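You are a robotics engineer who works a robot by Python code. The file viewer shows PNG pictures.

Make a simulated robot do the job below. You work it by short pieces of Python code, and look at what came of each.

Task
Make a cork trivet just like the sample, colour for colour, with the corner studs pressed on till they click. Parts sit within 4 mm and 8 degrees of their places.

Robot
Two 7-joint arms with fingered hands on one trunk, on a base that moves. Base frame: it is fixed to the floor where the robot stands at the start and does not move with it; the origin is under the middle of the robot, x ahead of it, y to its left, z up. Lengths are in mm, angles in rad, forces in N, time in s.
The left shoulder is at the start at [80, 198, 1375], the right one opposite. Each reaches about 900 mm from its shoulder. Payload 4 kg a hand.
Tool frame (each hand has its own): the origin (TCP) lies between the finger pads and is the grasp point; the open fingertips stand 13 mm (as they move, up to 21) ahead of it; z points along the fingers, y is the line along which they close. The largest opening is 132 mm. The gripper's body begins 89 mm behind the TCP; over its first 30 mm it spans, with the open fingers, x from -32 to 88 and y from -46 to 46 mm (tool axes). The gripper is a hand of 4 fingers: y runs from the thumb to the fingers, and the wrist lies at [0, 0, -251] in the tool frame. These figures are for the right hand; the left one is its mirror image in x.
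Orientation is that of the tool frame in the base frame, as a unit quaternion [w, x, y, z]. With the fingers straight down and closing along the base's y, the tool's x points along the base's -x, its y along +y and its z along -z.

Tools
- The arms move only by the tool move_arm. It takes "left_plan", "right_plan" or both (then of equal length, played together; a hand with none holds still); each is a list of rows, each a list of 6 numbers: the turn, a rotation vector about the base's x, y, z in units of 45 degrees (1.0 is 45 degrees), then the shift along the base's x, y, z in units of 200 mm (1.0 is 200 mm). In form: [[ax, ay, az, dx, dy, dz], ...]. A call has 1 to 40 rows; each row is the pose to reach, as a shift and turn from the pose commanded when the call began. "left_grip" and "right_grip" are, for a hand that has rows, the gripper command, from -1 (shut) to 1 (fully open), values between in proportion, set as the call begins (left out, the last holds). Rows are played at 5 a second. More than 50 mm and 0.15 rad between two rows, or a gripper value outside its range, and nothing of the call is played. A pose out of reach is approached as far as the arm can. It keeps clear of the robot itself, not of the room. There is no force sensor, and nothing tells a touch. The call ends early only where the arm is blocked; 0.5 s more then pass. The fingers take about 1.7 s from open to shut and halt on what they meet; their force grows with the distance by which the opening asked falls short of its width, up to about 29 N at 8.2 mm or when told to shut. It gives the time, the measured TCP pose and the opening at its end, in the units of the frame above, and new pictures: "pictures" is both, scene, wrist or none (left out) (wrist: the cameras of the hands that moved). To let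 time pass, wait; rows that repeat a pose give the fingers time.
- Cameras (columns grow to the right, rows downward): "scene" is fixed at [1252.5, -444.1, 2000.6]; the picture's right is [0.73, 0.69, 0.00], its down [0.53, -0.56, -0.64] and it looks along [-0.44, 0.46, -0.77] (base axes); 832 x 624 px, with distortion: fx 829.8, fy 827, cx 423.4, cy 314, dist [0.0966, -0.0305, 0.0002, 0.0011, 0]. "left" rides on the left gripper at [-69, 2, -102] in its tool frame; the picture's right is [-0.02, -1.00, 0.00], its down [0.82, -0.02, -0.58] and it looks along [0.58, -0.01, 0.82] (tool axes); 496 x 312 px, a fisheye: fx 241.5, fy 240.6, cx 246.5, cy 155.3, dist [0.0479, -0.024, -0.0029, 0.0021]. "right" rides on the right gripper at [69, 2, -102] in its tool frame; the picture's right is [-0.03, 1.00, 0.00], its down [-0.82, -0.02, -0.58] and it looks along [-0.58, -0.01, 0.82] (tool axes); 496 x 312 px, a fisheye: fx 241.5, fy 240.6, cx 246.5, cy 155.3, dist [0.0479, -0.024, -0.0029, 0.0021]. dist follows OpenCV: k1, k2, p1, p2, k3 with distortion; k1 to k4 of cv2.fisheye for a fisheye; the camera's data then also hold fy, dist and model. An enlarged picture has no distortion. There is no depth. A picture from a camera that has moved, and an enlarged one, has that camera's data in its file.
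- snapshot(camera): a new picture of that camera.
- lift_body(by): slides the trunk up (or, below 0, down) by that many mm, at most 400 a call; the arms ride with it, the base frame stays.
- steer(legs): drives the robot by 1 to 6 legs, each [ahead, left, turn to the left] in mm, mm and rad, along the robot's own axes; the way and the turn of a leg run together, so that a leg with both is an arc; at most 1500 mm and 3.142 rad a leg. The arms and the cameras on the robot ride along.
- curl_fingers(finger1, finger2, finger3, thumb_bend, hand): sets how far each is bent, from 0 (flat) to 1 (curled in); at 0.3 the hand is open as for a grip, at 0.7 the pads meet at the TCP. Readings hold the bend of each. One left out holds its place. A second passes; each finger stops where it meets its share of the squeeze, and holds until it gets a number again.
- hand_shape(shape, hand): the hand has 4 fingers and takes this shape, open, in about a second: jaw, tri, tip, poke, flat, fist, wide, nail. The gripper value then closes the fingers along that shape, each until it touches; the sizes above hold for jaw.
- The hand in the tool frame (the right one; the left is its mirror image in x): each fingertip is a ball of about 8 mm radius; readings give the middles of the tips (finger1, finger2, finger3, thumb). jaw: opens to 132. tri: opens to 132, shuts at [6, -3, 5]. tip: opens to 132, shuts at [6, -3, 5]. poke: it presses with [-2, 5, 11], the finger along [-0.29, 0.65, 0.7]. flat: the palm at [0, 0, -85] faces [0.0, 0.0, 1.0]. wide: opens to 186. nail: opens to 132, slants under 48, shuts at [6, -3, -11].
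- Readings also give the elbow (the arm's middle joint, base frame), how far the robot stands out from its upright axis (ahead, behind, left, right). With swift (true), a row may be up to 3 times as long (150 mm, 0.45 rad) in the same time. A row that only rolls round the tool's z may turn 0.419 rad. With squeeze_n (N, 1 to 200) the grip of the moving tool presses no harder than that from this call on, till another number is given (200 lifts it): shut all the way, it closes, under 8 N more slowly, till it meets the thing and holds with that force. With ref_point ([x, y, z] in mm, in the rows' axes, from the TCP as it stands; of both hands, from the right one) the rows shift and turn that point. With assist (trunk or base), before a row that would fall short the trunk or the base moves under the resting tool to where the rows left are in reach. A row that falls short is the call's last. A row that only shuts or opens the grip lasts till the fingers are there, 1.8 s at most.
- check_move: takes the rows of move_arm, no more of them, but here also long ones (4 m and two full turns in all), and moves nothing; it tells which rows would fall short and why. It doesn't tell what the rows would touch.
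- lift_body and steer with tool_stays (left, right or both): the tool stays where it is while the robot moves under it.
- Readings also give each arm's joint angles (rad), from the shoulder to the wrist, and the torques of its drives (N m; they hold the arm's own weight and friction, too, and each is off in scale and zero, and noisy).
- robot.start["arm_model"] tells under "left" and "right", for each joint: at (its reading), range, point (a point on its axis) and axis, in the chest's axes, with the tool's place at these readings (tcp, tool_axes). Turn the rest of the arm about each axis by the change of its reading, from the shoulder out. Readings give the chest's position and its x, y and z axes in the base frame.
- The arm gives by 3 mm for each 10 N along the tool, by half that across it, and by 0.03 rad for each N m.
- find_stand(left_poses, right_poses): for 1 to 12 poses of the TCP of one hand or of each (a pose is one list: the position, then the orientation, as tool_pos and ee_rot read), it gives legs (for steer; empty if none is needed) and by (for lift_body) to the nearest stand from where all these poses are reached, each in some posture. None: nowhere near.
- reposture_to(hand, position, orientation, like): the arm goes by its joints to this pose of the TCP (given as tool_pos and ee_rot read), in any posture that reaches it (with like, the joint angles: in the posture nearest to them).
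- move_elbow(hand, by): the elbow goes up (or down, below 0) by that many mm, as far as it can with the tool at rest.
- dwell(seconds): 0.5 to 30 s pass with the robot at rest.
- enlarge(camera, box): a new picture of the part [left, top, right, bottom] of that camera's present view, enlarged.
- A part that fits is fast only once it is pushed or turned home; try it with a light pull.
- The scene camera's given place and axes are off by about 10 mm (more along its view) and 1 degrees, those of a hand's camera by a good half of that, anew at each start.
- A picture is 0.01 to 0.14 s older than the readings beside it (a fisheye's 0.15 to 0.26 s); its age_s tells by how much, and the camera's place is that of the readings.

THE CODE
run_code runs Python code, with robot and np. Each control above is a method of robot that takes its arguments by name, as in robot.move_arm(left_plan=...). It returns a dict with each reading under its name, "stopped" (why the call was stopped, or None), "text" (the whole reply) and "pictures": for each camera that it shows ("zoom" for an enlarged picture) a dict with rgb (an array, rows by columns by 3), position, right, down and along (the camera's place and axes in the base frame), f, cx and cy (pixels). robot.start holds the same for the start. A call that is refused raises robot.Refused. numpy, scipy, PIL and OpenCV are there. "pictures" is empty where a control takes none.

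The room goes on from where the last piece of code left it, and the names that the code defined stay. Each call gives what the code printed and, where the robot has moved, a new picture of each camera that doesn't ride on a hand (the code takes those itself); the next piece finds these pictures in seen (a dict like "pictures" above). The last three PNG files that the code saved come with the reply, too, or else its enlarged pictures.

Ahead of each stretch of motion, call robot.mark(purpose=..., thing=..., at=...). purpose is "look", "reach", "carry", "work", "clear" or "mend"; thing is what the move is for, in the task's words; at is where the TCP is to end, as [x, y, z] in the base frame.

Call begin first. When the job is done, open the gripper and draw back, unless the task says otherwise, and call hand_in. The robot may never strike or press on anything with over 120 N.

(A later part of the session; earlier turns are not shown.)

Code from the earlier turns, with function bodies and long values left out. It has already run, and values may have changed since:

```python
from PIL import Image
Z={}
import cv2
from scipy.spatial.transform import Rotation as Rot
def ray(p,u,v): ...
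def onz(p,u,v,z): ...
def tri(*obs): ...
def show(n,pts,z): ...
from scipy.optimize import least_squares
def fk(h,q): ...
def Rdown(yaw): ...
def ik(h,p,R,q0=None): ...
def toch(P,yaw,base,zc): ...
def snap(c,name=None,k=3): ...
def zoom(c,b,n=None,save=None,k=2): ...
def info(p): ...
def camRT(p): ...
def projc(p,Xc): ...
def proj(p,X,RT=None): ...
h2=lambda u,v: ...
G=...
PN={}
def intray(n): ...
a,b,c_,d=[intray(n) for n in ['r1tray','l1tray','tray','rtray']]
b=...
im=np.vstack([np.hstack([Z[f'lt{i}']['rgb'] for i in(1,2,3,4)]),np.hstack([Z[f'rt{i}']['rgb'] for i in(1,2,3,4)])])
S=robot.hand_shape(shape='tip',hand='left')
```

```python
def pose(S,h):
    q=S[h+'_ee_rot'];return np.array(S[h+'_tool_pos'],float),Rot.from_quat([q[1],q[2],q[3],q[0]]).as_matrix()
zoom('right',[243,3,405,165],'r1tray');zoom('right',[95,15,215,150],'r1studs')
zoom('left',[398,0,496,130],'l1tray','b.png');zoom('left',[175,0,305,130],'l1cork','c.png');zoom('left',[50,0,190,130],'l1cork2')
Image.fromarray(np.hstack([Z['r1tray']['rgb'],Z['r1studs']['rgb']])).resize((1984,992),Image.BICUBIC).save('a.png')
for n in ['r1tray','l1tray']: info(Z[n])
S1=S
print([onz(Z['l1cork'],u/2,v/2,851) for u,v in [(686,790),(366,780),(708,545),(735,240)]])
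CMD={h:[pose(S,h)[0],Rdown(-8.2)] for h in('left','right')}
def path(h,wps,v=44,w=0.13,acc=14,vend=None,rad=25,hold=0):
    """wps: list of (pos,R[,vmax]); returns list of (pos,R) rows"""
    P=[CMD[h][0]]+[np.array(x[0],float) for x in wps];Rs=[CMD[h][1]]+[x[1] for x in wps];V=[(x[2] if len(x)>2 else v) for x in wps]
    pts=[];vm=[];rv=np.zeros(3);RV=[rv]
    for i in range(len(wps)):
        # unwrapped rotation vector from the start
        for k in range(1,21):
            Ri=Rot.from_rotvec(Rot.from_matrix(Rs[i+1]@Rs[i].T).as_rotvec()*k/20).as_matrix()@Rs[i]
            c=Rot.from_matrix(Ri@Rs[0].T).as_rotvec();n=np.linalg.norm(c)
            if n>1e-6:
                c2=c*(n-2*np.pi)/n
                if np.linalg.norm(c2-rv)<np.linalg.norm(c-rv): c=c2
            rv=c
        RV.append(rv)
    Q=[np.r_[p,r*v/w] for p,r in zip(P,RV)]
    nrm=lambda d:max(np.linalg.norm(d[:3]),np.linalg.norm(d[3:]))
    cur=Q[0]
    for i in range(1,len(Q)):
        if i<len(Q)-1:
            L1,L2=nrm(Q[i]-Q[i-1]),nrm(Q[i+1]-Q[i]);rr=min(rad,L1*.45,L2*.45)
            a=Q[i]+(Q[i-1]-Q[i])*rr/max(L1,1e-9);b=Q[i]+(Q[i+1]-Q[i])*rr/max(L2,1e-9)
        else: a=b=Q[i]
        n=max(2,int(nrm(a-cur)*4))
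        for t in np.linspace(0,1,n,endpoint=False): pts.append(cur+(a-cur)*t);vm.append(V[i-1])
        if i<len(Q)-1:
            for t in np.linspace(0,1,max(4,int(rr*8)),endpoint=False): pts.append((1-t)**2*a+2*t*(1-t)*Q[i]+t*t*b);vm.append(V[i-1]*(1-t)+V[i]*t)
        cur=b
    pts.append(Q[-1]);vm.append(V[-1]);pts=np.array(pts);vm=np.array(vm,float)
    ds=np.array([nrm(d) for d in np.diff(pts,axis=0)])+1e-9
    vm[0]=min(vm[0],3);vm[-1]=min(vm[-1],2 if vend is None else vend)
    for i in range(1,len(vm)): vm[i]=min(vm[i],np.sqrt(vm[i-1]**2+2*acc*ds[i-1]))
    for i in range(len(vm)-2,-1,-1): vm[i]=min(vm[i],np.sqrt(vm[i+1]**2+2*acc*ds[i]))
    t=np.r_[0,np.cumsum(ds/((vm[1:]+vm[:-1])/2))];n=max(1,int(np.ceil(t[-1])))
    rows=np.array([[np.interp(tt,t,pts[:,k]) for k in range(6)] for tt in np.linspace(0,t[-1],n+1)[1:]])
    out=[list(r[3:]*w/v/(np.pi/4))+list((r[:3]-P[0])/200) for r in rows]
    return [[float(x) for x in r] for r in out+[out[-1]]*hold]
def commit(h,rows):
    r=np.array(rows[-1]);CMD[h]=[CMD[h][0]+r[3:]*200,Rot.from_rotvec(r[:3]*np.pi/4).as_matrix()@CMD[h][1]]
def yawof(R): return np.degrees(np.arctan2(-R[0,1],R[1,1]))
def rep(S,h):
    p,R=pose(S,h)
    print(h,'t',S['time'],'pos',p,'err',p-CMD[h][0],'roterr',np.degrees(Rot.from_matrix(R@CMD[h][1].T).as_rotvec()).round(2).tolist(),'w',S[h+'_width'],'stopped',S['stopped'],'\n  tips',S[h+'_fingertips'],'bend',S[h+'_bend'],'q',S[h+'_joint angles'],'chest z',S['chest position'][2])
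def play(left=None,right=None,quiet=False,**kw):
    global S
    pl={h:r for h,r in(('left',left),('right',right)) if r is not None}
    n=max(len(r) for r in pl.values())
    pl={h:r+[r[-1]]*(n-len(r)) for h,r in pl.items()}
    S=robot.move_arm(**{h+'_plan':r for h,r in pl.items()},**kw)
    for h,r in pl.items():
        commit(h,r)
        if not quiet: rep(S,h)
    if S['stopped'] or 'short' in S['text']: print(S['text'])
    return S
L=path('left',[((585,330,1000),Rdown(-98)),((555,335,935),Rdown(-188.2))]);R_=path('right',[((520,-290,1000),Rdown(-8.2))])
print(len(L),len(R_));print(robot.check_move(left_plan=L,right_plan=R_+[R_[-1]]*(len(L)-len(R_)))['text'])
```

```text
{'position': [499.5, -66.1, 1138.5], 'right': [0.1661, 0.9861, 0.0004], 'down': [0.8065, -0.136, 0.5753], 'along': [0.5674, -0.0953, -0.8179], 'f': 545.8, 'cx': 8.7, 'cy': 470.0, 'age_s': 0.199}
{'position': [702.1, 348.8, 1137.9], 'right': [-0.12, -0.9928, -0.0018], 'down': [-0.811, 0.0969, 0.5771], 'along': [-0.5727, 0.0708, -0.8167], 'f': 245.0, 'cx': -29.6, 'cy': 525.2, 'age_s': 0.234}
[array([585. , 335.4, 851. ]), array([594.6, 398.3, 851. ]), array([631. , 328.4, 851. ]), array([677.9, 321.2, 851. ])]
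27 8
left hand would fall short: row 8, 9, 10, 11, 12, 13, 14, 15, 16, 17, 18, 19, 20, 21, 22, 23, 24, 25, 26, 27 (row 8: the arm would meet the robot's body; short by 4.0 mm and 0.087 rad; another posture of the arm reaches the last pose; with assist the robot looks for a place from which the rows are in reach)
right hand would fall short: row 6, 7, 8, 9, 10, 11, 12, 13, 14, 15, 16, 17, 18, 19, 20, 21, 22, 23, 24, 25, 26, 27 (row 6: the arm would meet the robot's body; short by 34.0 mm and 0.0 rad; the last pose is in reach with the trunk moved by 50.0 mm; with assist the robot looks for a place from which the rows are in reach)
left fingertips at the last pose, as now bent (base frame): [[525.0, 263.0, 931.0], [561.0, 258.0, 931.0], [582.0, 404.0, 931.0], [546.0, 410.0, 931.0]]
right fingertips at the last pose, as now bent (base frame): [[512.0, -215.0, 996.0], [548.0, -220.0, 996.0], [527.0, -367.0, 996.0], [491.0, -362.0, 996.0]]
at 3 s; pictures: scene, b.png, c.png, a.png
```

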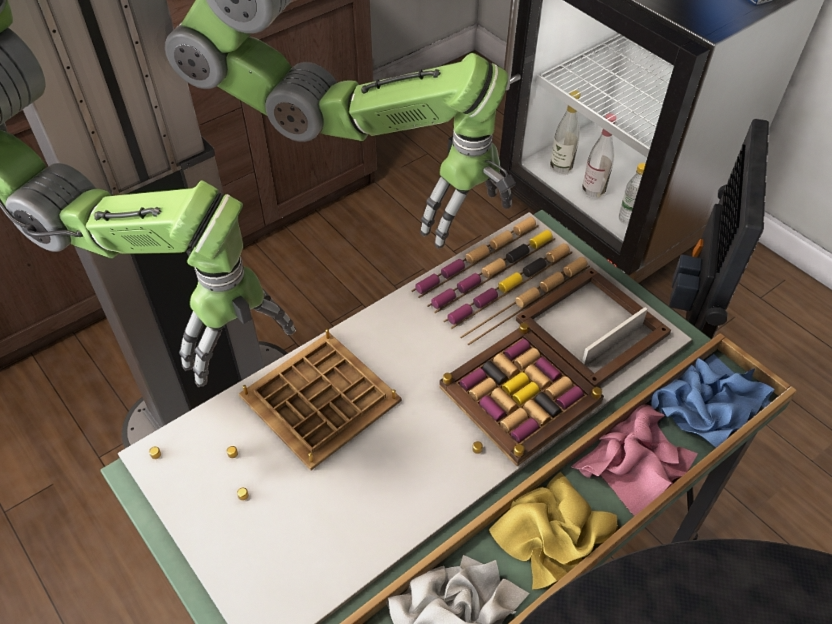

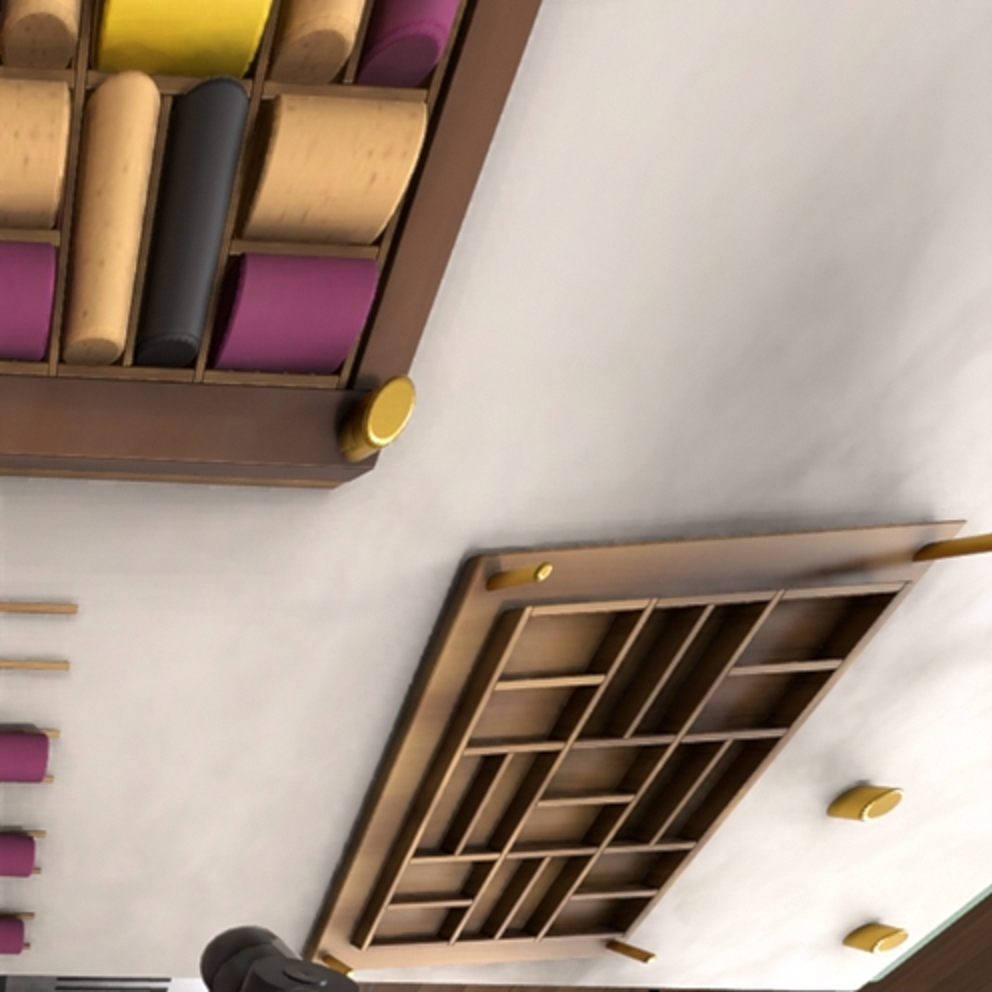

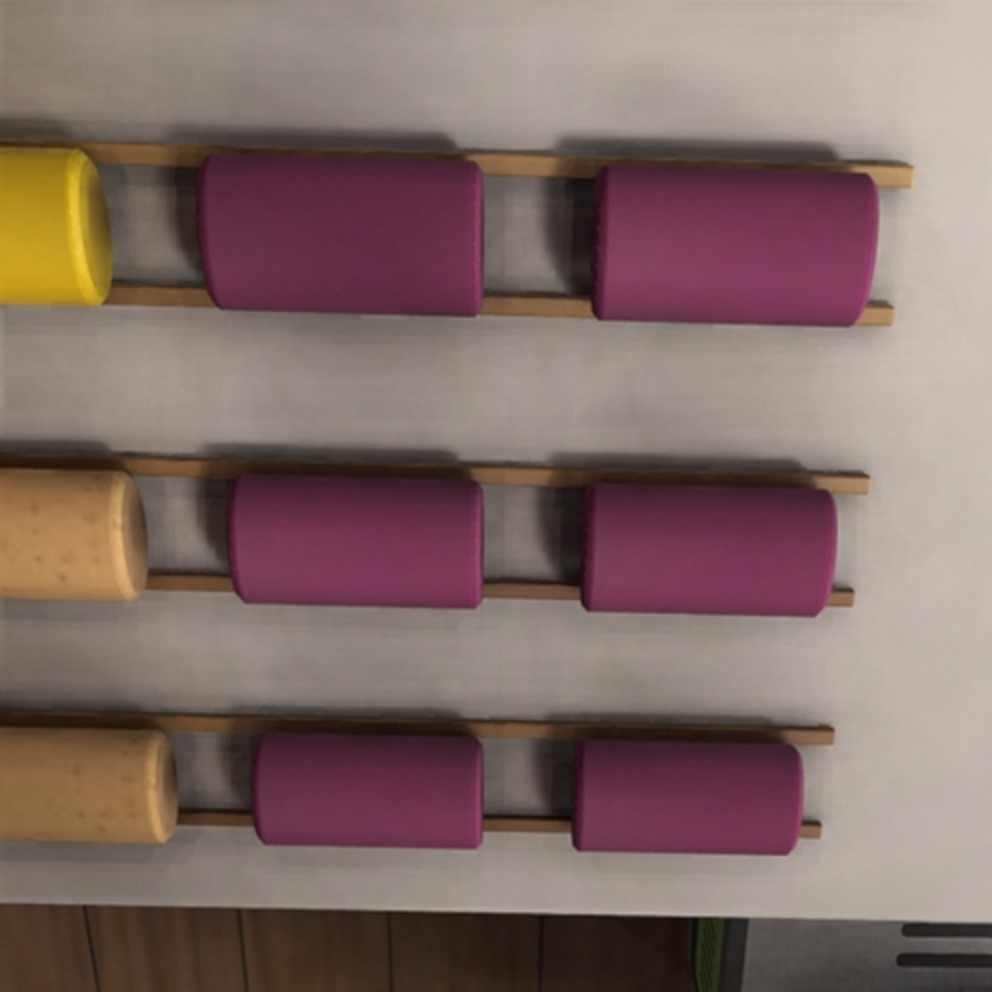

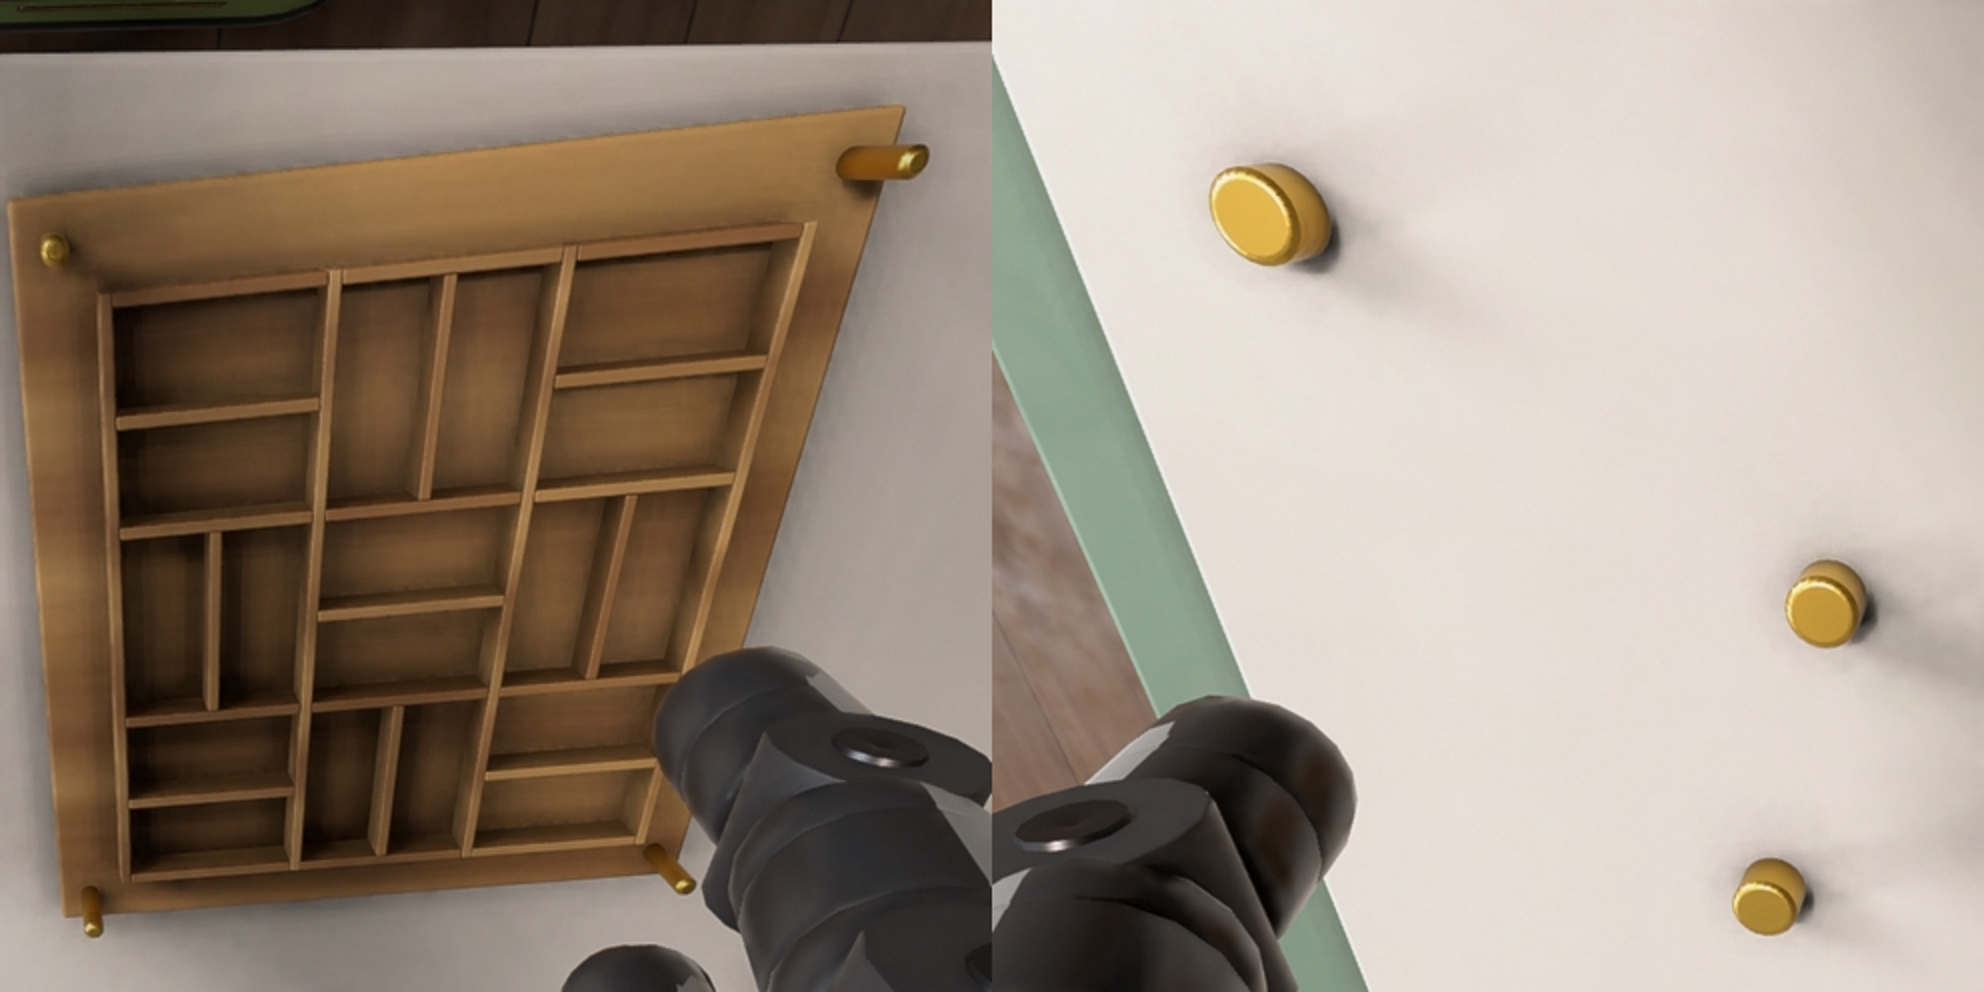

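```python
def chk(h,wps,**k):
    L=path(h,wps,**k);t=robot.check_move(**{h+'_plan':L[:40]})['text'].split('\n')[0];print(h,[(tuple(w[0]),round(yawof(w[1]))) for w in wps],len(L),t[:260])
for wps in [[((610,340,980),Rdown(-98)),((585,335,925),Rdown(-188.2))],
 [((610,340,980),Rdown(-98)),((575,335,925),Rdown(-188.2))],
 [((585,335,925),Rdown(-8))],
 [((600,340,950),Rdown(-8)),((560,335,900),Rdown(-8))],
 [((600,340,950),Rdown(-98)),((540,335,900),Rdown(-98))],
 [((600,340,930),Rdown(-98)),((550,80,910),Rdown(-184))],
 [((600,340,930),Rdown(-98)),((540,-30,910),Rdown(-184))],
 [((600,340,930),Rdown(-98)),((530,100,920),Rdown(-98))],
 [((600,340,930),Rdown(-98)),((525,25,940),Rdown(-94))],
 [((600,340,930),Rdown(-98)),((750,550,900),Rdown(-188))],
 [((600,340,930),Rdown(-98)),((865,135,860),Rdown(-130))],
 ]: chk('left',wps)
for wps in [[((600,-290,1000),Rdown(-8))],[((560,-300,980),Rdown(-8))],[((560,-200,950),Rdown(-8)),((495,-230,900),Rdown(-8))],[((560,-100,950),Rdown(-8)),((520,-60,910),Rdown(-8))],[((560,-100,950),Rdown(-8)),((535,105,910),Rdown(-8))]]: chk('right',wps)
```

```text
left [((610, 340, 980), -98), ((585, 335, 925), 172)] 27 every row is in reach
left [((610, 340, 980), -98), ((575, 335, 925), 172)] 27 every row is in reach
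left [((585, 335, 925), -8)] 6 every row is in reach
left [((600, 340, 950), -8), ((560, 335, 900), -8)] 7 every row is in reach
left [((600, 340, 950), -98), ((540, 335, 900), -98)] 17 every row is in reach
left [((600, 340, 930), -98), ((550, 80, 910), 176)] 27 every row is in reach
left [((600, 340, 930), -98), ((540, -30, 910), 176)] 27 left hand would fall short: row 25, 26, 27 (row 25: the arm would meet the other arm; short by 24.0 mm and 0.105 rad; no clear posture reaches the last pose from here; it does with the base 100.0 mm ahead and 0.0 to the left; it does with the tool turned by [-
left [((600, 340, 930), -98), ((530, 100, 920), -98)] 21 every row is in reach
left [((600, 340, 930), -98), ((525, 25, 940), -94)] 22 every row is in reach
left [((600, 340, 930), -98), ((750, 550, 900), 172)] 27 every row is in reach
left [((600, 340, 930), -98), ((865, 135, 860), -130)] 23 every row is in reach
right [((600, -290, 1000), -8)] 8 every row is in reach
right [((560, -300, 980), -8)] 9 right hand would fall short: row 6 (row 6: the arm would meet the robot's body; short by 7.0 mm and 0.0 rad; another posture of the arm reaches the last pose; with assist the robot looks for a place from which the rows are in reach)
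right [((560, -200, 950), -8), ((495, -230, 900), -8)] 9 right hand would fall short: row 8 (row 8: the arm would meet the robot's body; short by 9.0 mm and 0.0 rad; another posture of the arm reaches the last pose; with assist the robot looks for a place from which the rows are in reach)
right [((560, -100, 950), -8), ((520, -60, 910), -8)] 7 every row is in reach
right [((560, -100, 950), -8), ((535, 105, 910), -8)] 10 every row is in reach
at 3 s; pictures: scene
```

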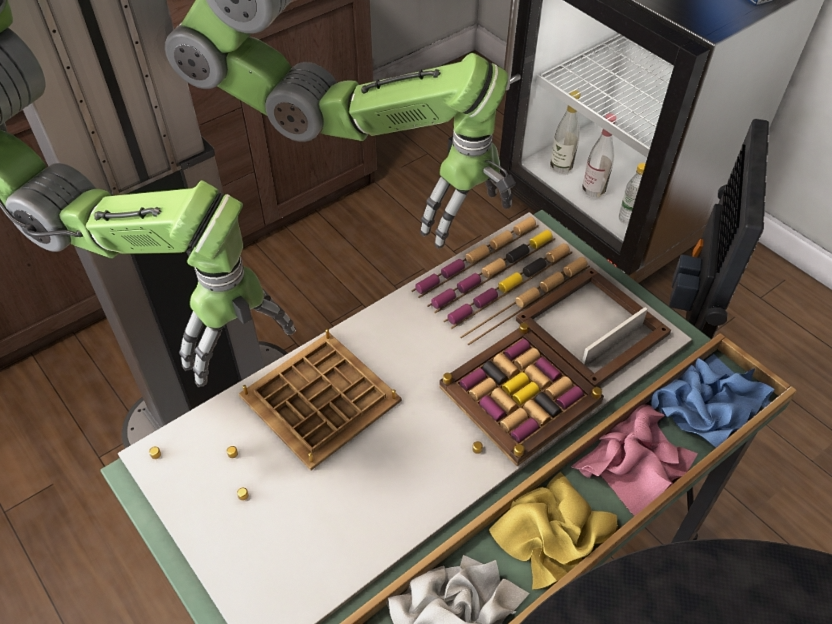

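```python
gv=lambda w:float(np.clip(2*w/132-1,-1,1))
L=path('left',[((610,340,980),Rdown(-98)),((590,335,920),Rdown(-188.2))],hold=1);R_=path('right',[((610,-280,1000),Rdown(-8.2))])
print(robot.check_move(left_plan=L,right_plan=R_+[R_[-1]]*(len(L)-len(R_)))['text'][:200])
robot.mark(purpose='reach',thing='purple cork',at=[590,335,920])
play(L,R_,left_grip=gv(46))
snap('left','a.png');snap('right','b.png');zoom('scene',[385,195,525,310],'s','c.png',1)
```

```text
every row is in reach
left fingertips at the last pose, as now bent (base frame): [[560.0, 263.0, 916.0], [596.0, 258.0, 916.0], [617.0, 404.0, 916.0], [581.0, 410.0, 916.0]]
right fingertips at the l
left t 9.5 pos [588.5 334.8 922.4] err [-1.5 -0.2  2.4] roterr [-0.09, 0.35, 0.18] w 46.2 stopped None 
  tips [[-18.3, 31.3, 4.9], [17.9, 31.9, 5.0], [17.6, -31.1, 4.9], [-17.9, -30.9, 5.1]] bend [0.56, 0.56, 0.56, 0.56] q [0.492, -0.604, 0.981, 1.569, 1.023, -2.546, -1.037] chest z 1375.8
right t 9.5 pos [ 608.6 -282.1 1002.2] err [-1.4 -2.1  2.2] roterr [0.01, 0.11, -0.06] w 131.7 stopped None 
  tips [[17.9, 73.5, 6.1], [-17.4, 74.1, 4.3], [-17.6, -73.9, 5.1], [18.2, -73.8, 5.4]] bend [0.3, 0.3, 0.3, 0.3] q [0.194, -0.475, 1.457, 1.004, 2.053, 2.63, 0.288] chest z 1375.8
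at 10 s; pictures: scene, a.png, b.png, c.png
```

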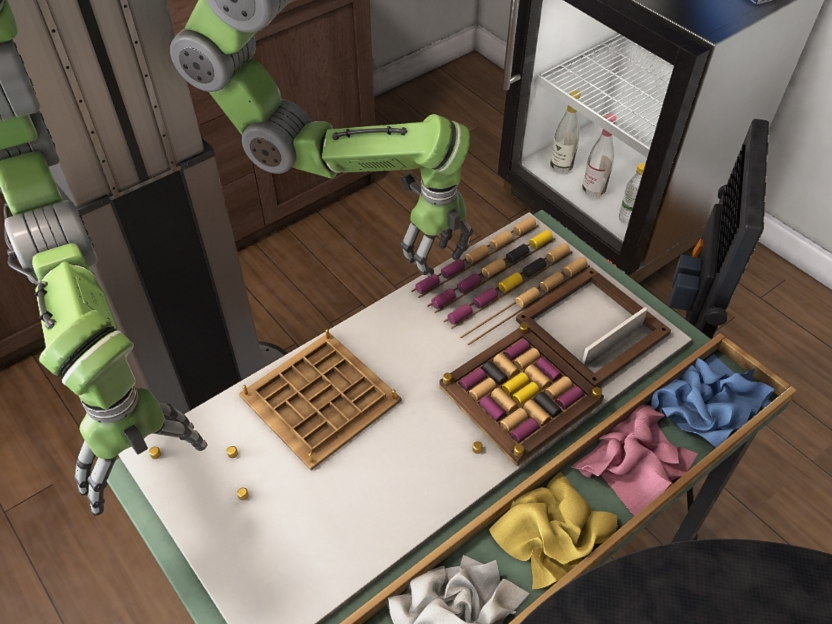

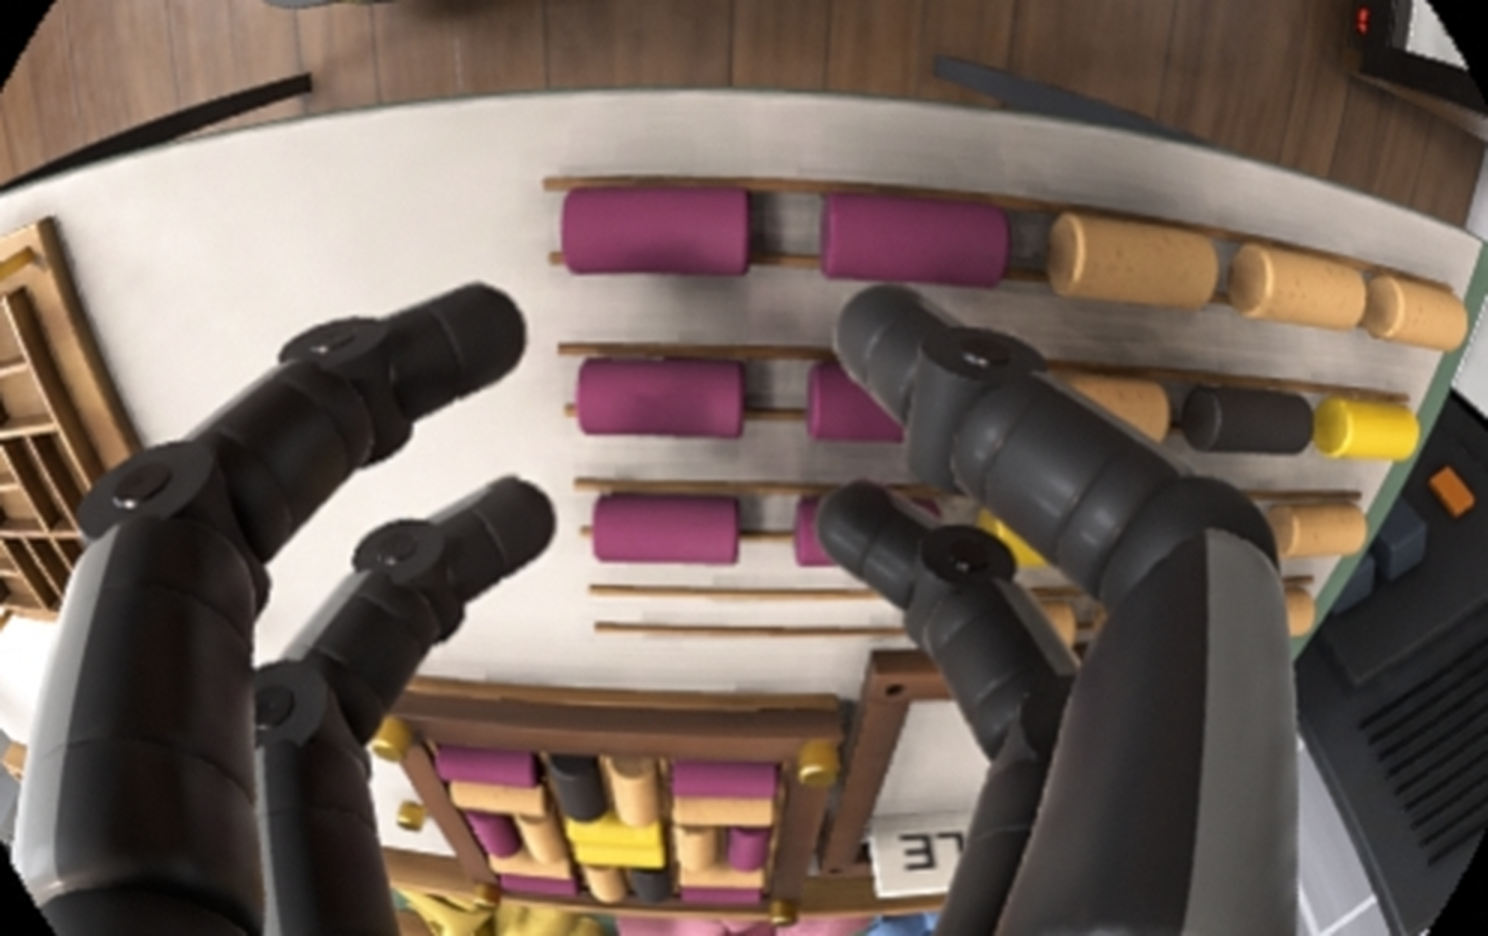

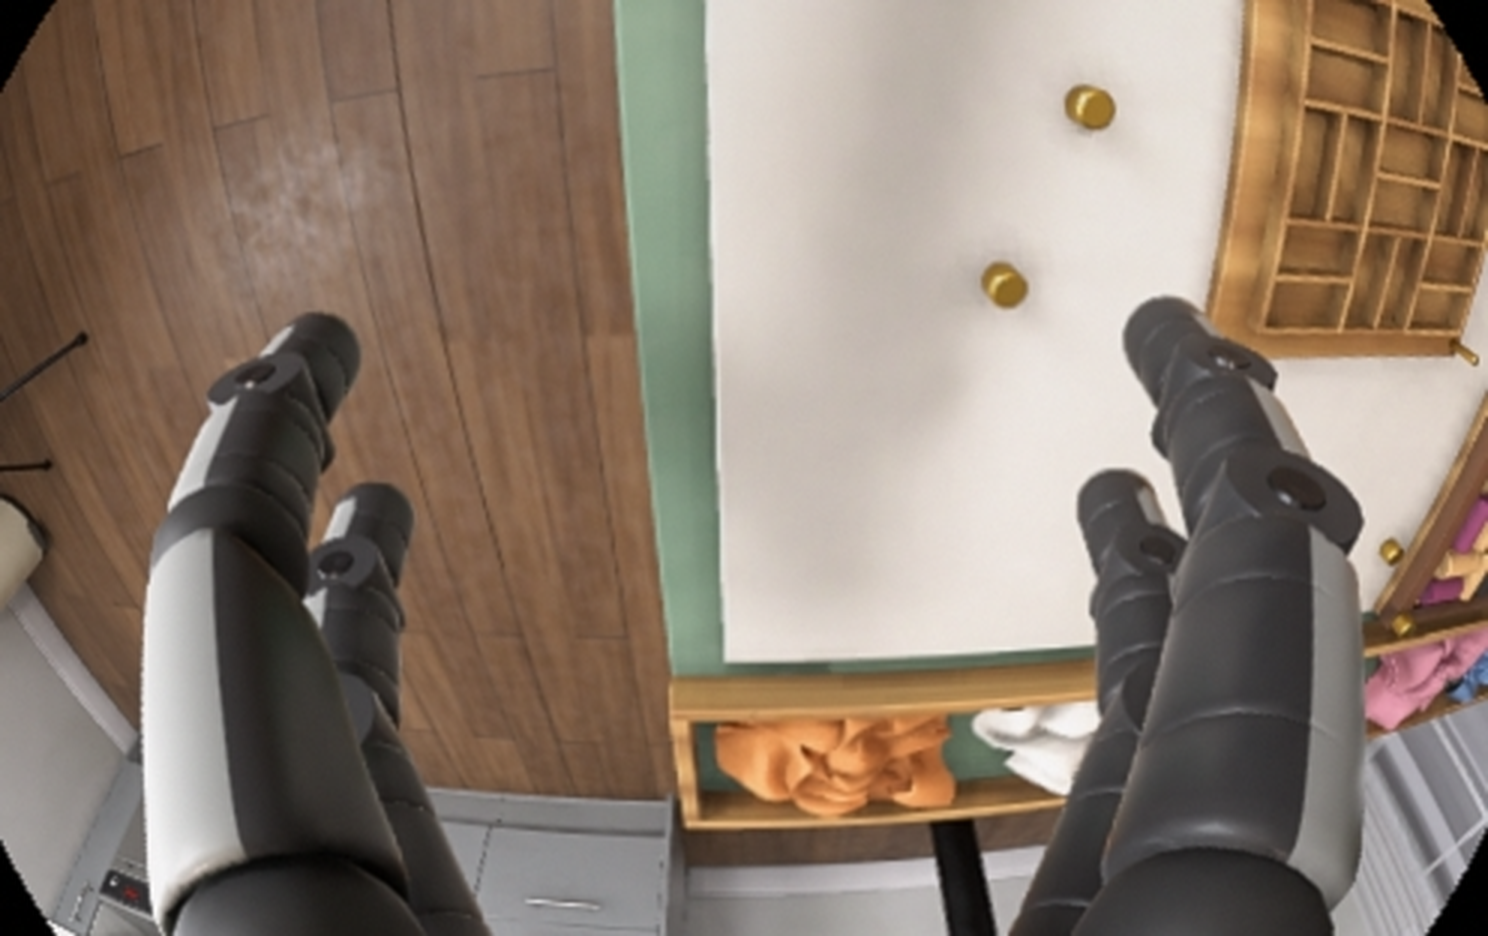

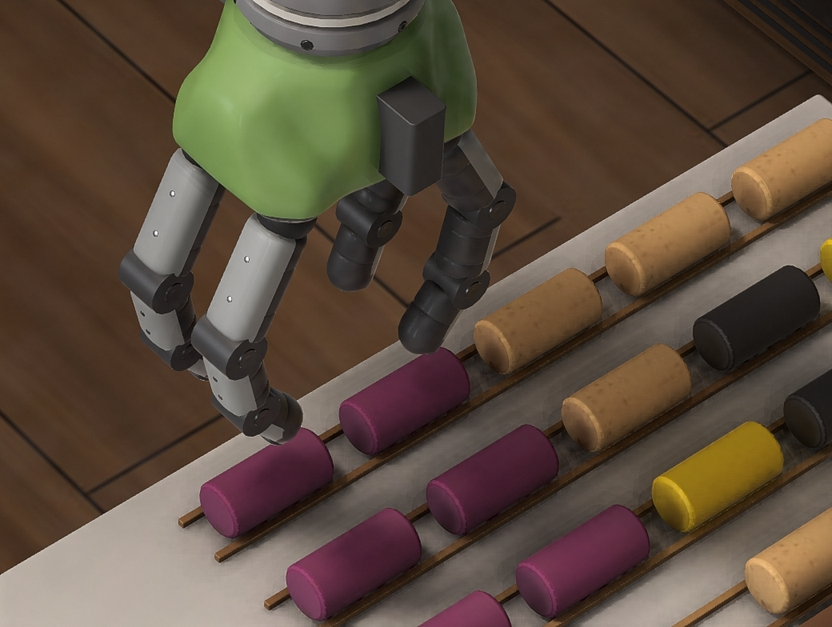

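```python
S2=S
zoom('left',[135,45,345,225],'l2a','a.png',3)
zoom('left',[110,200,330,312],'l2b','b.png',2)
zoom('right',[320,0,496,135],'r2a','c.png',2)
for n,b in [('lu1',[135,85,185,135]),('lu2',[150,150,200,200]),('lu3',[270,85,320,135]),('lu4',[262,150,312,200]),('l2tray',[0,60,70,210]),('l2far',[340,50,496,200])]: zoom('left',b,n)
for n in ['l2a','l2b','r2a']: info(Z[n])
```

```text
{'position': [520.5, 341.8, 1024.1], 'right': [0.1139, 0.9935, -0.0029], 'down': [0.8146, -0.0917, 0.5725], 'along': [0.5685, -0.0676, -0.8198], 'f': 501.4, 'cx': 265.2, 'cy': 300.0, 'age_s': 0.209}
{'position': [520.5, 341.8, 1024.1], 'right': [0.1139, 0.9935, -0.0029], 'down': [0.8146, -0.0917, 0.5725], 'along': [0.5685, -0.0676, -0.8198], 'f': 430.5, 'cx': 317.3, 'cy': 24.4, 'age_s': 0.209}
{'position': [540.9, -270.2, 1104.8], 'right': [0.1685, 0.9857, -0.0012], 'down': [0.8048, -0.1369, 0.5775], 'along': [0.5691, -0.0983, -0.8164], 'f': 241.0, 'cx': -21.1, 'cy': 516.7, 'age_s': 0.207}
at 10 s; pictures: a.png, b.png, c.png
```

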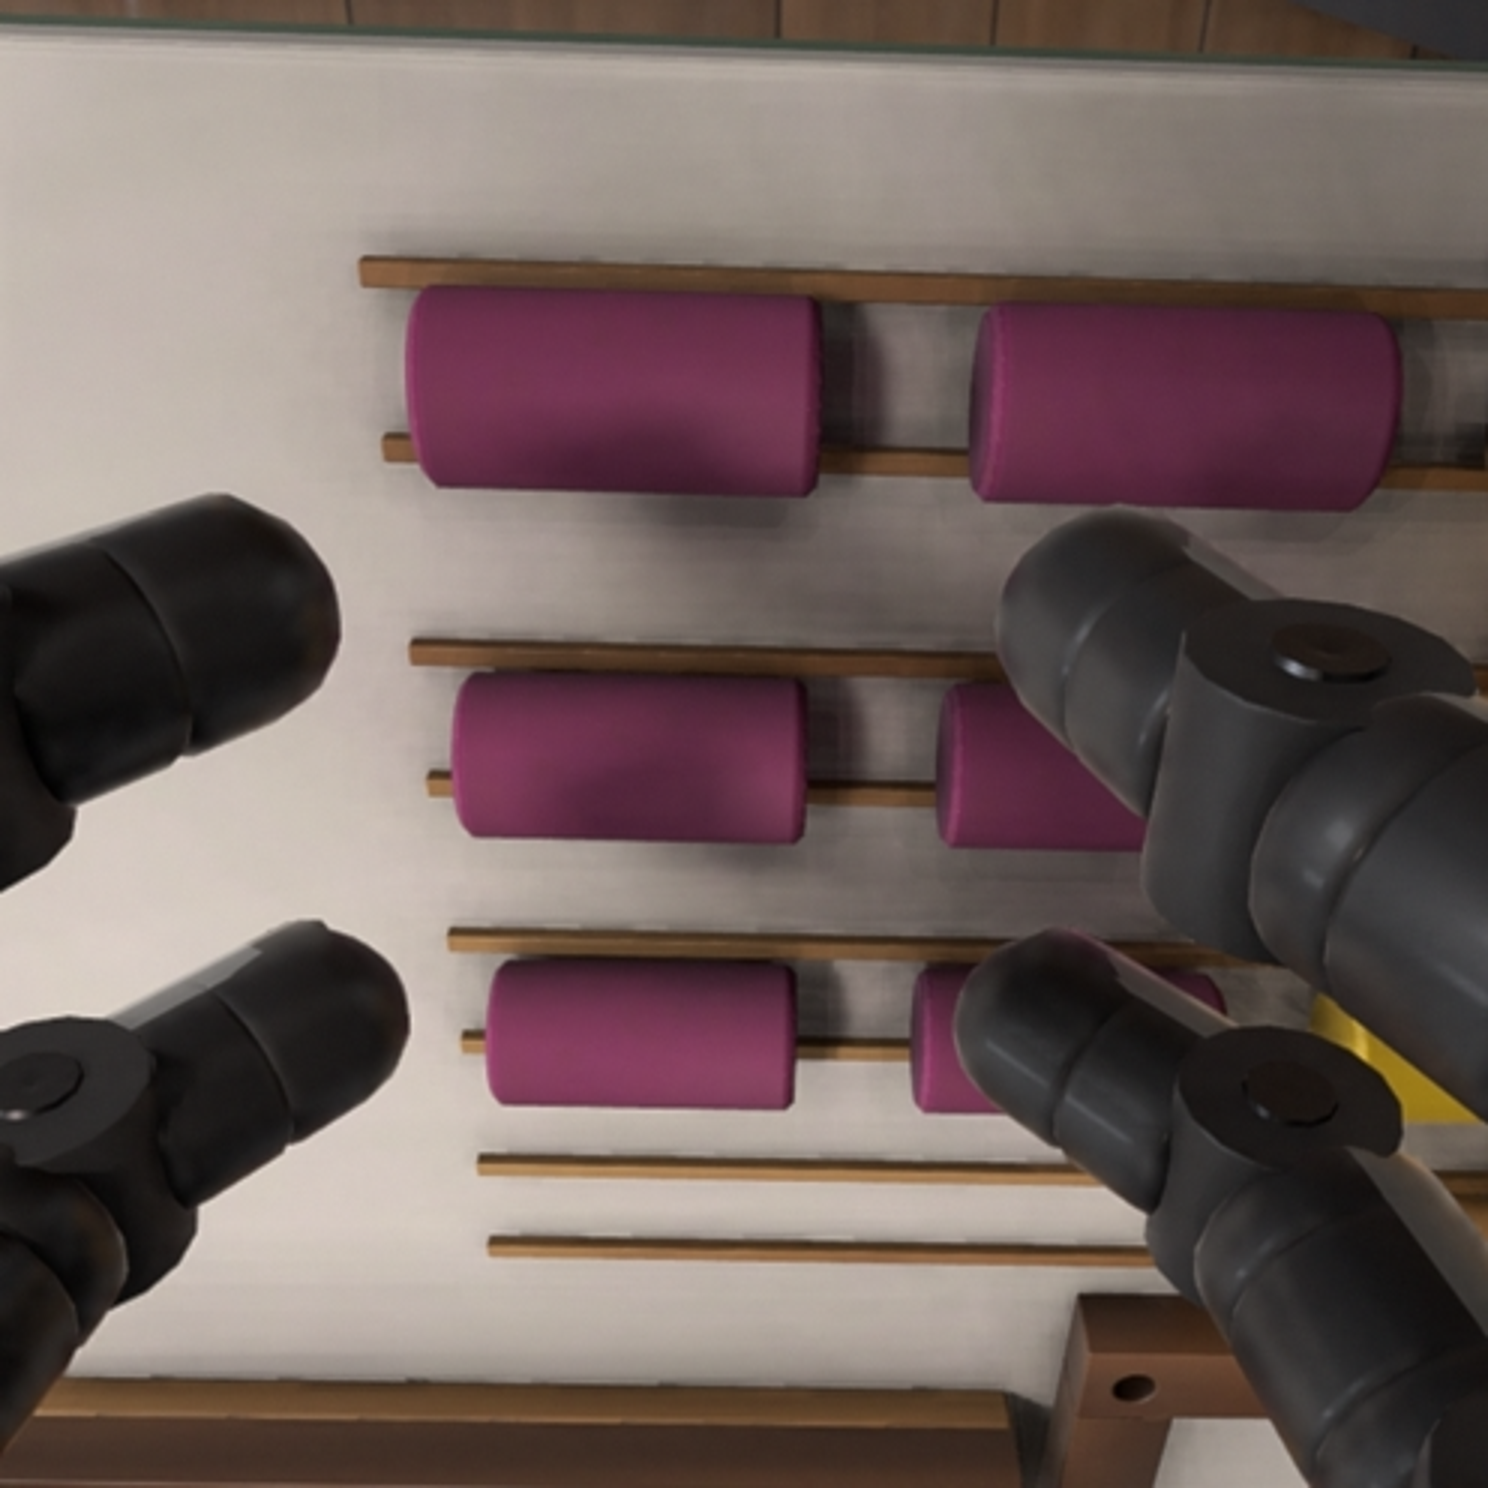

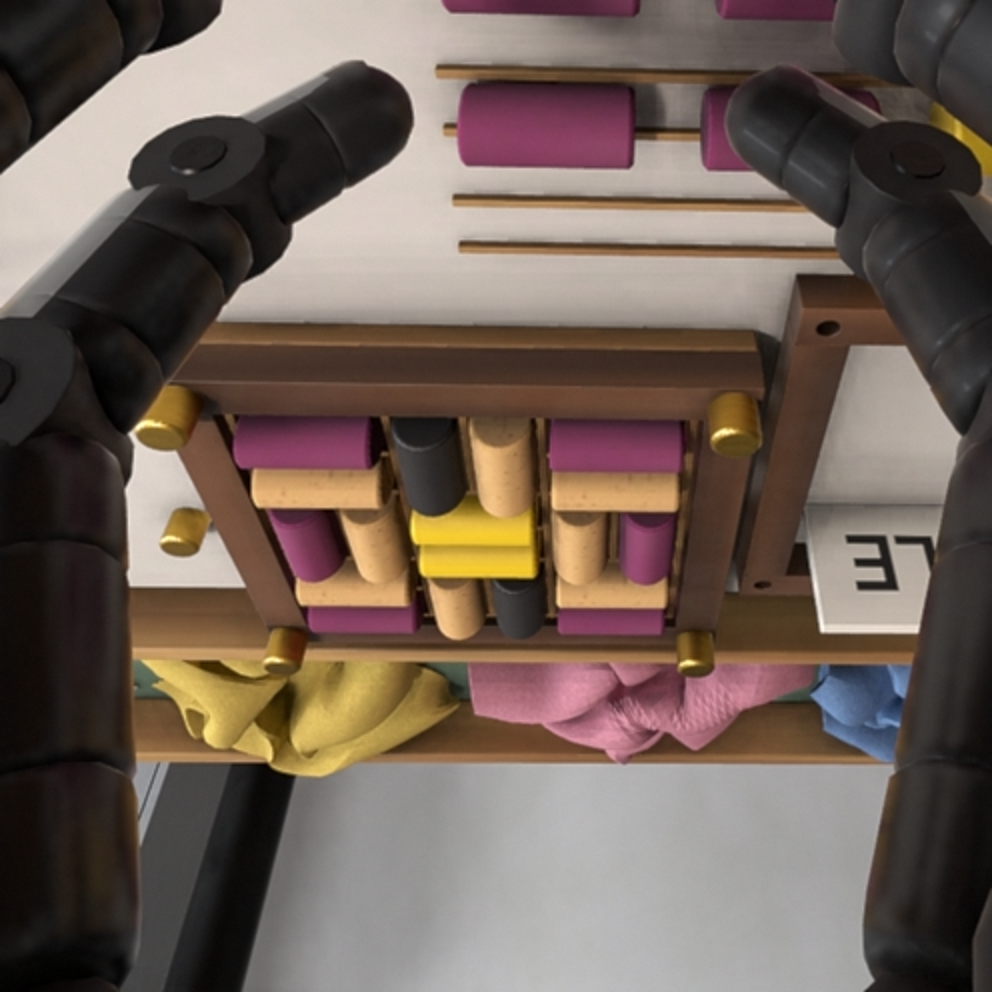

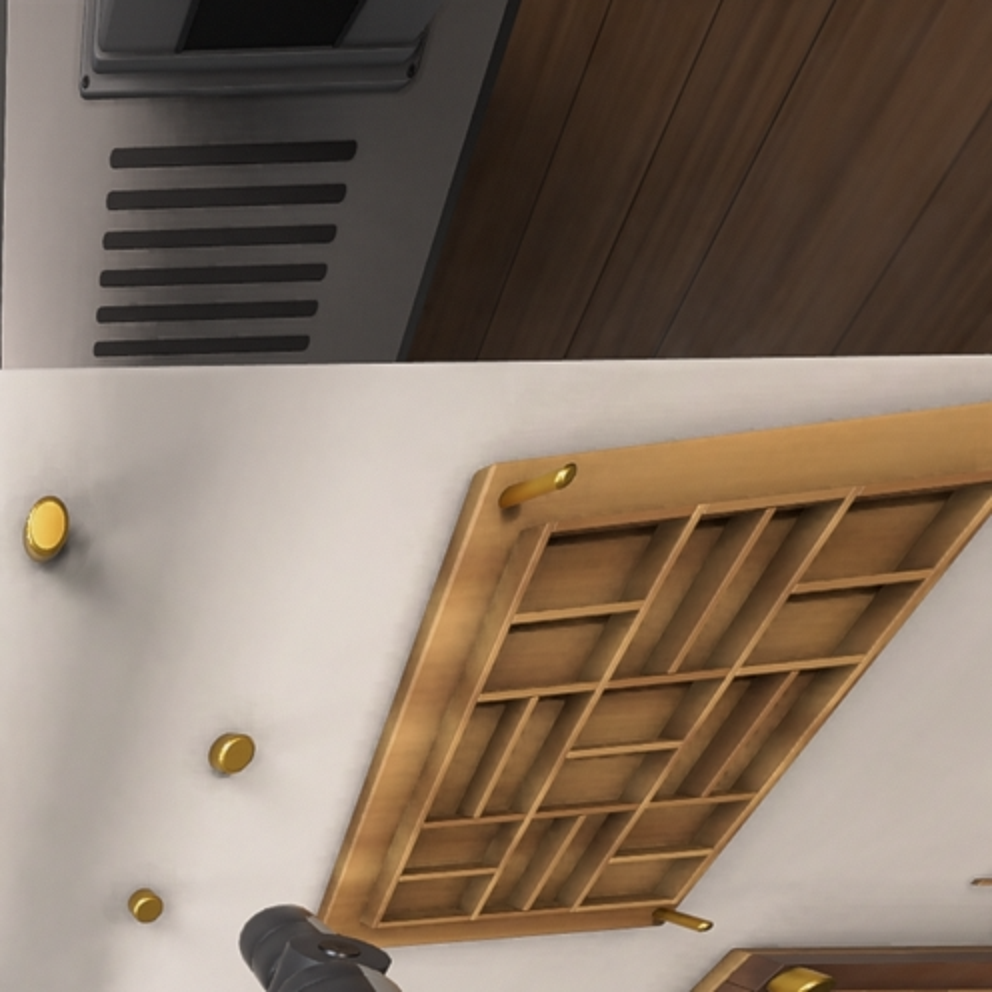

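```python
hk=lambda k:(lambda u,v:((u+.5)/k-.5,(v+.5)/k-.5))
h3=hk(3)
OBS=[]  # (image name, point name, u, v, sigma px)
def add(n,d,conv=lambda u,v:(u,v),s=0.7):
    for k,v in d.items(): OBS.append((n,k,*conv(*v),s))
add('l2a',{'r1':(361,274),'r2':(383,450),'r3':(412,655),'r4':(428,786),'r5':(448,943),'r6':(461,1045),'r7':(478,1168),'r8':(488,1249),'h00':(1133,1388)},h3,1)
add('l2b',{'h00':(827,328),'h10':(763,585),'s4':(179,546),'m00':(162,433),'m01':(736,441),'m10':(281,666),'m11':(696,667)},h2,1)
add('l1cork',{'r6':(912,175),'r5':(892,315),'r4':(868,485),'r3':(853,599),'r2':(833,737),'r1':(820,831)},h2,1)
add('l1tray',{'r8':(76,608),'r7':(68,665),'m00':(390,411),'s2':(882,803),'s1':(891,936)},h2,1)
add('l1tray',{(75,75):(527,611),(75,25):(652,603),(75,-25):(779,595),(75,-75):(908,586),(25,75):(464,752),(25,25):(569,745),(25,-25):(677,739),(25,-75):(787,732),(-25,75):(411,861),(-25,25):(504,855),(-25,-25):(599,850),(-25,-75):(696,845),(-75,75):(366,946),(-75,25):(452,942),(-75,-25):(540,938),(-75,-75):(628,934)},h2,1)
add('r1tray',{(-75,-75):(105,299),(-75,-25):(335,276),(-75,25):(570,253),(-75,75):(809,230),(-25,-75):(114,533),(-25,-25):(320,515),(-25,25):(528,497),(-25,75):(739,479),(25,-75):(120,722),(25,-25):(306,708),(25,25):(494,692),(75,-75):(125,876),(75,-25):(295,864),(75,25):(467,852),(75,75):(640,840)},h2,.7)
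add('r1studs',{'s1':(1253-992,217),'s2':(1823-992,612),'s3':(1766-992,907)},h2,1)
add('r2a',{'s1':(49,524),'s2':(236,754),'s3':(149,907),(-75,-75):(551,529),(-75,-25):(700,511),(-75,25):(856,493),(-25,-75):(476,699),(-25,-25):(603,687),(-25,25):(733,673),(-25,75):(865,659),(25,-75):(419,826),(25,-25):(529,817),(25,25):(642,807),(25,75):(757,796),(75,-75):(377,924),(75,-25):(475,917),(75,25):(574,909),(75,75):(674,901)},h2,1)
add('rtray',G['rtray'],s=1);add('rtray',{'s4':(301,487)},s=1);add('rstuds',{'s1':(116,146),'s2':(337,297),'s3':(285,395)},s=1)
add('tray',G['tray'],s=1.5);add('studs',{'s1':(205,234),'s2':(558,234),'s3':(608,426)},s=1)
add('ck',{'r1':(56,298),'r2':(112,350),'r3':(188,424),'r4':(246,478),'r5':(323,552),'r6':(382,608)},s=2)
add('corks',{'r7':(254,552),'r8':(285,581)},s=1.5)
add('sample',{'s4':(245,528),'m00':(124,248),'m10':(412,538),'m11':(724,305),'m01':(433,44)},s=1)
add('frame',{'h00':(89,262),'h10':(415,550),'h11':(731,320),'h01':(403,57)},s=1)
VIEW={'l2a':'l2','l2b':'l2','l1cork':'l1','l1tray':'l1','r1tray':'r1','r1studs':'r1','r2a':'r2','rtray':'r0','rstuds':'r0'}
def BA(verbose=True):
    views=sorted(set(VIEW.values()));pn=sorted({o[1] for o in OBS if isinstance(o[1],str)})
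    P0={}
    for k in pn:
        o=[o for o in OBS if o[1]==k][0];P0[k]=onz(Z[o[0]],o[2],o[3],850)
    def unpack(x):
        d=dict(scene=x[0:6],l=x[6:12],r=x[12:18],tray=x[18:23]);i=23
        for v in views: d[v]=x[i:i+6];i+=6
        d['P']={k:P0[k]+x[i+3*j:i+3*j+3] for j,k in enumerate(pn)};return d
    def cam(d,n):
        R,t=camRT(Z[n]);v=VIEW.get(n)
        m=d['scene'] if v is None else d[v[0]]
        if v is not None:
            Rv=Rot.from_rotvec(d[v][:3]).as_matrix();t=t+d[v][3:];R=Rv@R
        return R@Rot.from_rotvec(m[:3]).as_matrix(),t+R@m[3:]
    def pt(d,k):
        if isinstance(k,str): return d['P'][k]
        T=d['tray'];return np.array([610,20,860.])+T[:3]+Rot.from_euler('z',-0.07+T[3]).as_matrix()@np.array([k[0],k[1],0.])*(1+T[4])
    def f(x):
        d=unpack(x);r=[];C={n:cam(d,n) for n in {o[0] for o in OBS}}
        for n,k,u,v,s in OBS: r+=list((proj(Z[n],pt(d,k),C[n])[0]-(u,v))/s)
        r+=list(d['scene']/([.015]*3+[15]*3))+list(d['l']/([.008]*3+[6]*3))+list(d['r']/([.008]*3+[6]*3))
        for v in views: r+=list(d[v]/([.002]*3+[0.7 if v!='r0' else 3]*3))
        for grp in ['r','s','h','m']:
            z=np.array([d['P'][k][2] for k in pn if k[0]==grp]);r+=list((z-z.mean())/.2)
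        return np.array(r)
    n=23+6*len(views)+3*len(pn);xs=np.r_[([.01]*3+[5]*3)*3,5,5,5,.01,.01,([.003]*3+[1]*3)*len(views),[1]*3*len(pn)]
    s=least_squares(f,np.zeros(n),x_scale=xs,loss='soft_l1');d=unpack(s.x)
    sd=np.sqrt(np.diag(np.linalg.inv(s.jac.T@s.jac)))
    if verbose:
        for i,k in enumerate(['scene','l','r']): print(k,np.degrees(d[k][:3]).round(2).tolist(),d[k][3:],'sd',np.degrees(sd[6*i:6*i+3]).round(2).tolist(),sd[6*i+3:6*i+6])
        for k in views: print(k,np.degrees(d[k][:3]).round(2).tolist(),d[k][3:])
        print('tray',pt(d,(0,0)),round(np.degrees(-.07+d['tray'][3]),2),'scale',round(1+d['tray'][4],4),sd[18:21],round(sd[22],4))
        for k in pn: print(k,d['P'][k],end='; ')
        rr=s.fun[:2*len(OBS)].reshape(-1,2);print('\nrms',rr.std(),[(OBS[i][:2],rr[i].round(1).tolist()) for i in np.where(np.abs(rr).max(1)>2.5)[0]])
    return d,cam
D,camf=BA()
```

```text
scene [0.08, 1.11, 0.13] [ -1.7   1.1 -17. ] sd [0.18, 0.24, 0.21] [6.6 5.7 7.8]
l [-0.46, 0.17, 0.52] [9.5 2.1 5.9] sd [0.16, 0.19, 0.24] [0.8 3.1 4.3]
r [-0.04, 0.43, -0.34] [-2.6  5.3  1.6] sd [0.15, 0.19, 0.22] [2.7 3.8 4.4]
l1 [-0.02, 0.01, 0.06] [-0.1  0.  -0.4]
l2 [-0.0, -0.01, -0.08] [0.  0.1 0.3]
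r0 [0.03, 0.05, 0.02] [-1.8 -0.2  0.7]
r1 [-0.05, -0.04, -0.1] [ 0.3 -0.2  0.1]
r2 [0.02, -0.01, 0.12] [-0.2  0.1 -0.1]
tray [613.   17.2 858. ] -4.19 scale 1.0179 [1.6 1.8 5.4] 0.0052
h00 [757.5 383.5 853.5]; h01 [784.  557.4 853.5]; h10 [930.6 357.4 853.5]; h11 [957.2 531.  853.5]; m00 [754.7 178.3 874.6]; m01 [780.8 351.8 874.6]; m10 [927.7 151.7 874.6]; m11 [953.3 325.3 874.6]; r1 [561. 298. 842.]; r2 [580.8 295.  842. ]; r3 [607.5 291.  842. ]; r4 [627.3 288.1 842. ]; r5 [654.  283.9 842. ]; r6 [673.8 280.9 842. ]; r7 [700.6 277.1 842. ]; r8 [720.4 274.1 842. ]; s1 [ 500.9 -231.5  851. ]; s2 [ 588.7 -149.3  851. ]; s3 [ 657.6 -184.4  851. ]; s4 [869.3 122.3 851. ]; 
rms 0.60986547648205 [(('l1tray', 's1'), [0.2, 2.6]), (('rtray', (-75, -75)), [0.5, 2.8]), (('tray', (25, -25)), [-2.2, -2.6])]
at 10 s; pictures: none, as the robot has not moved
```

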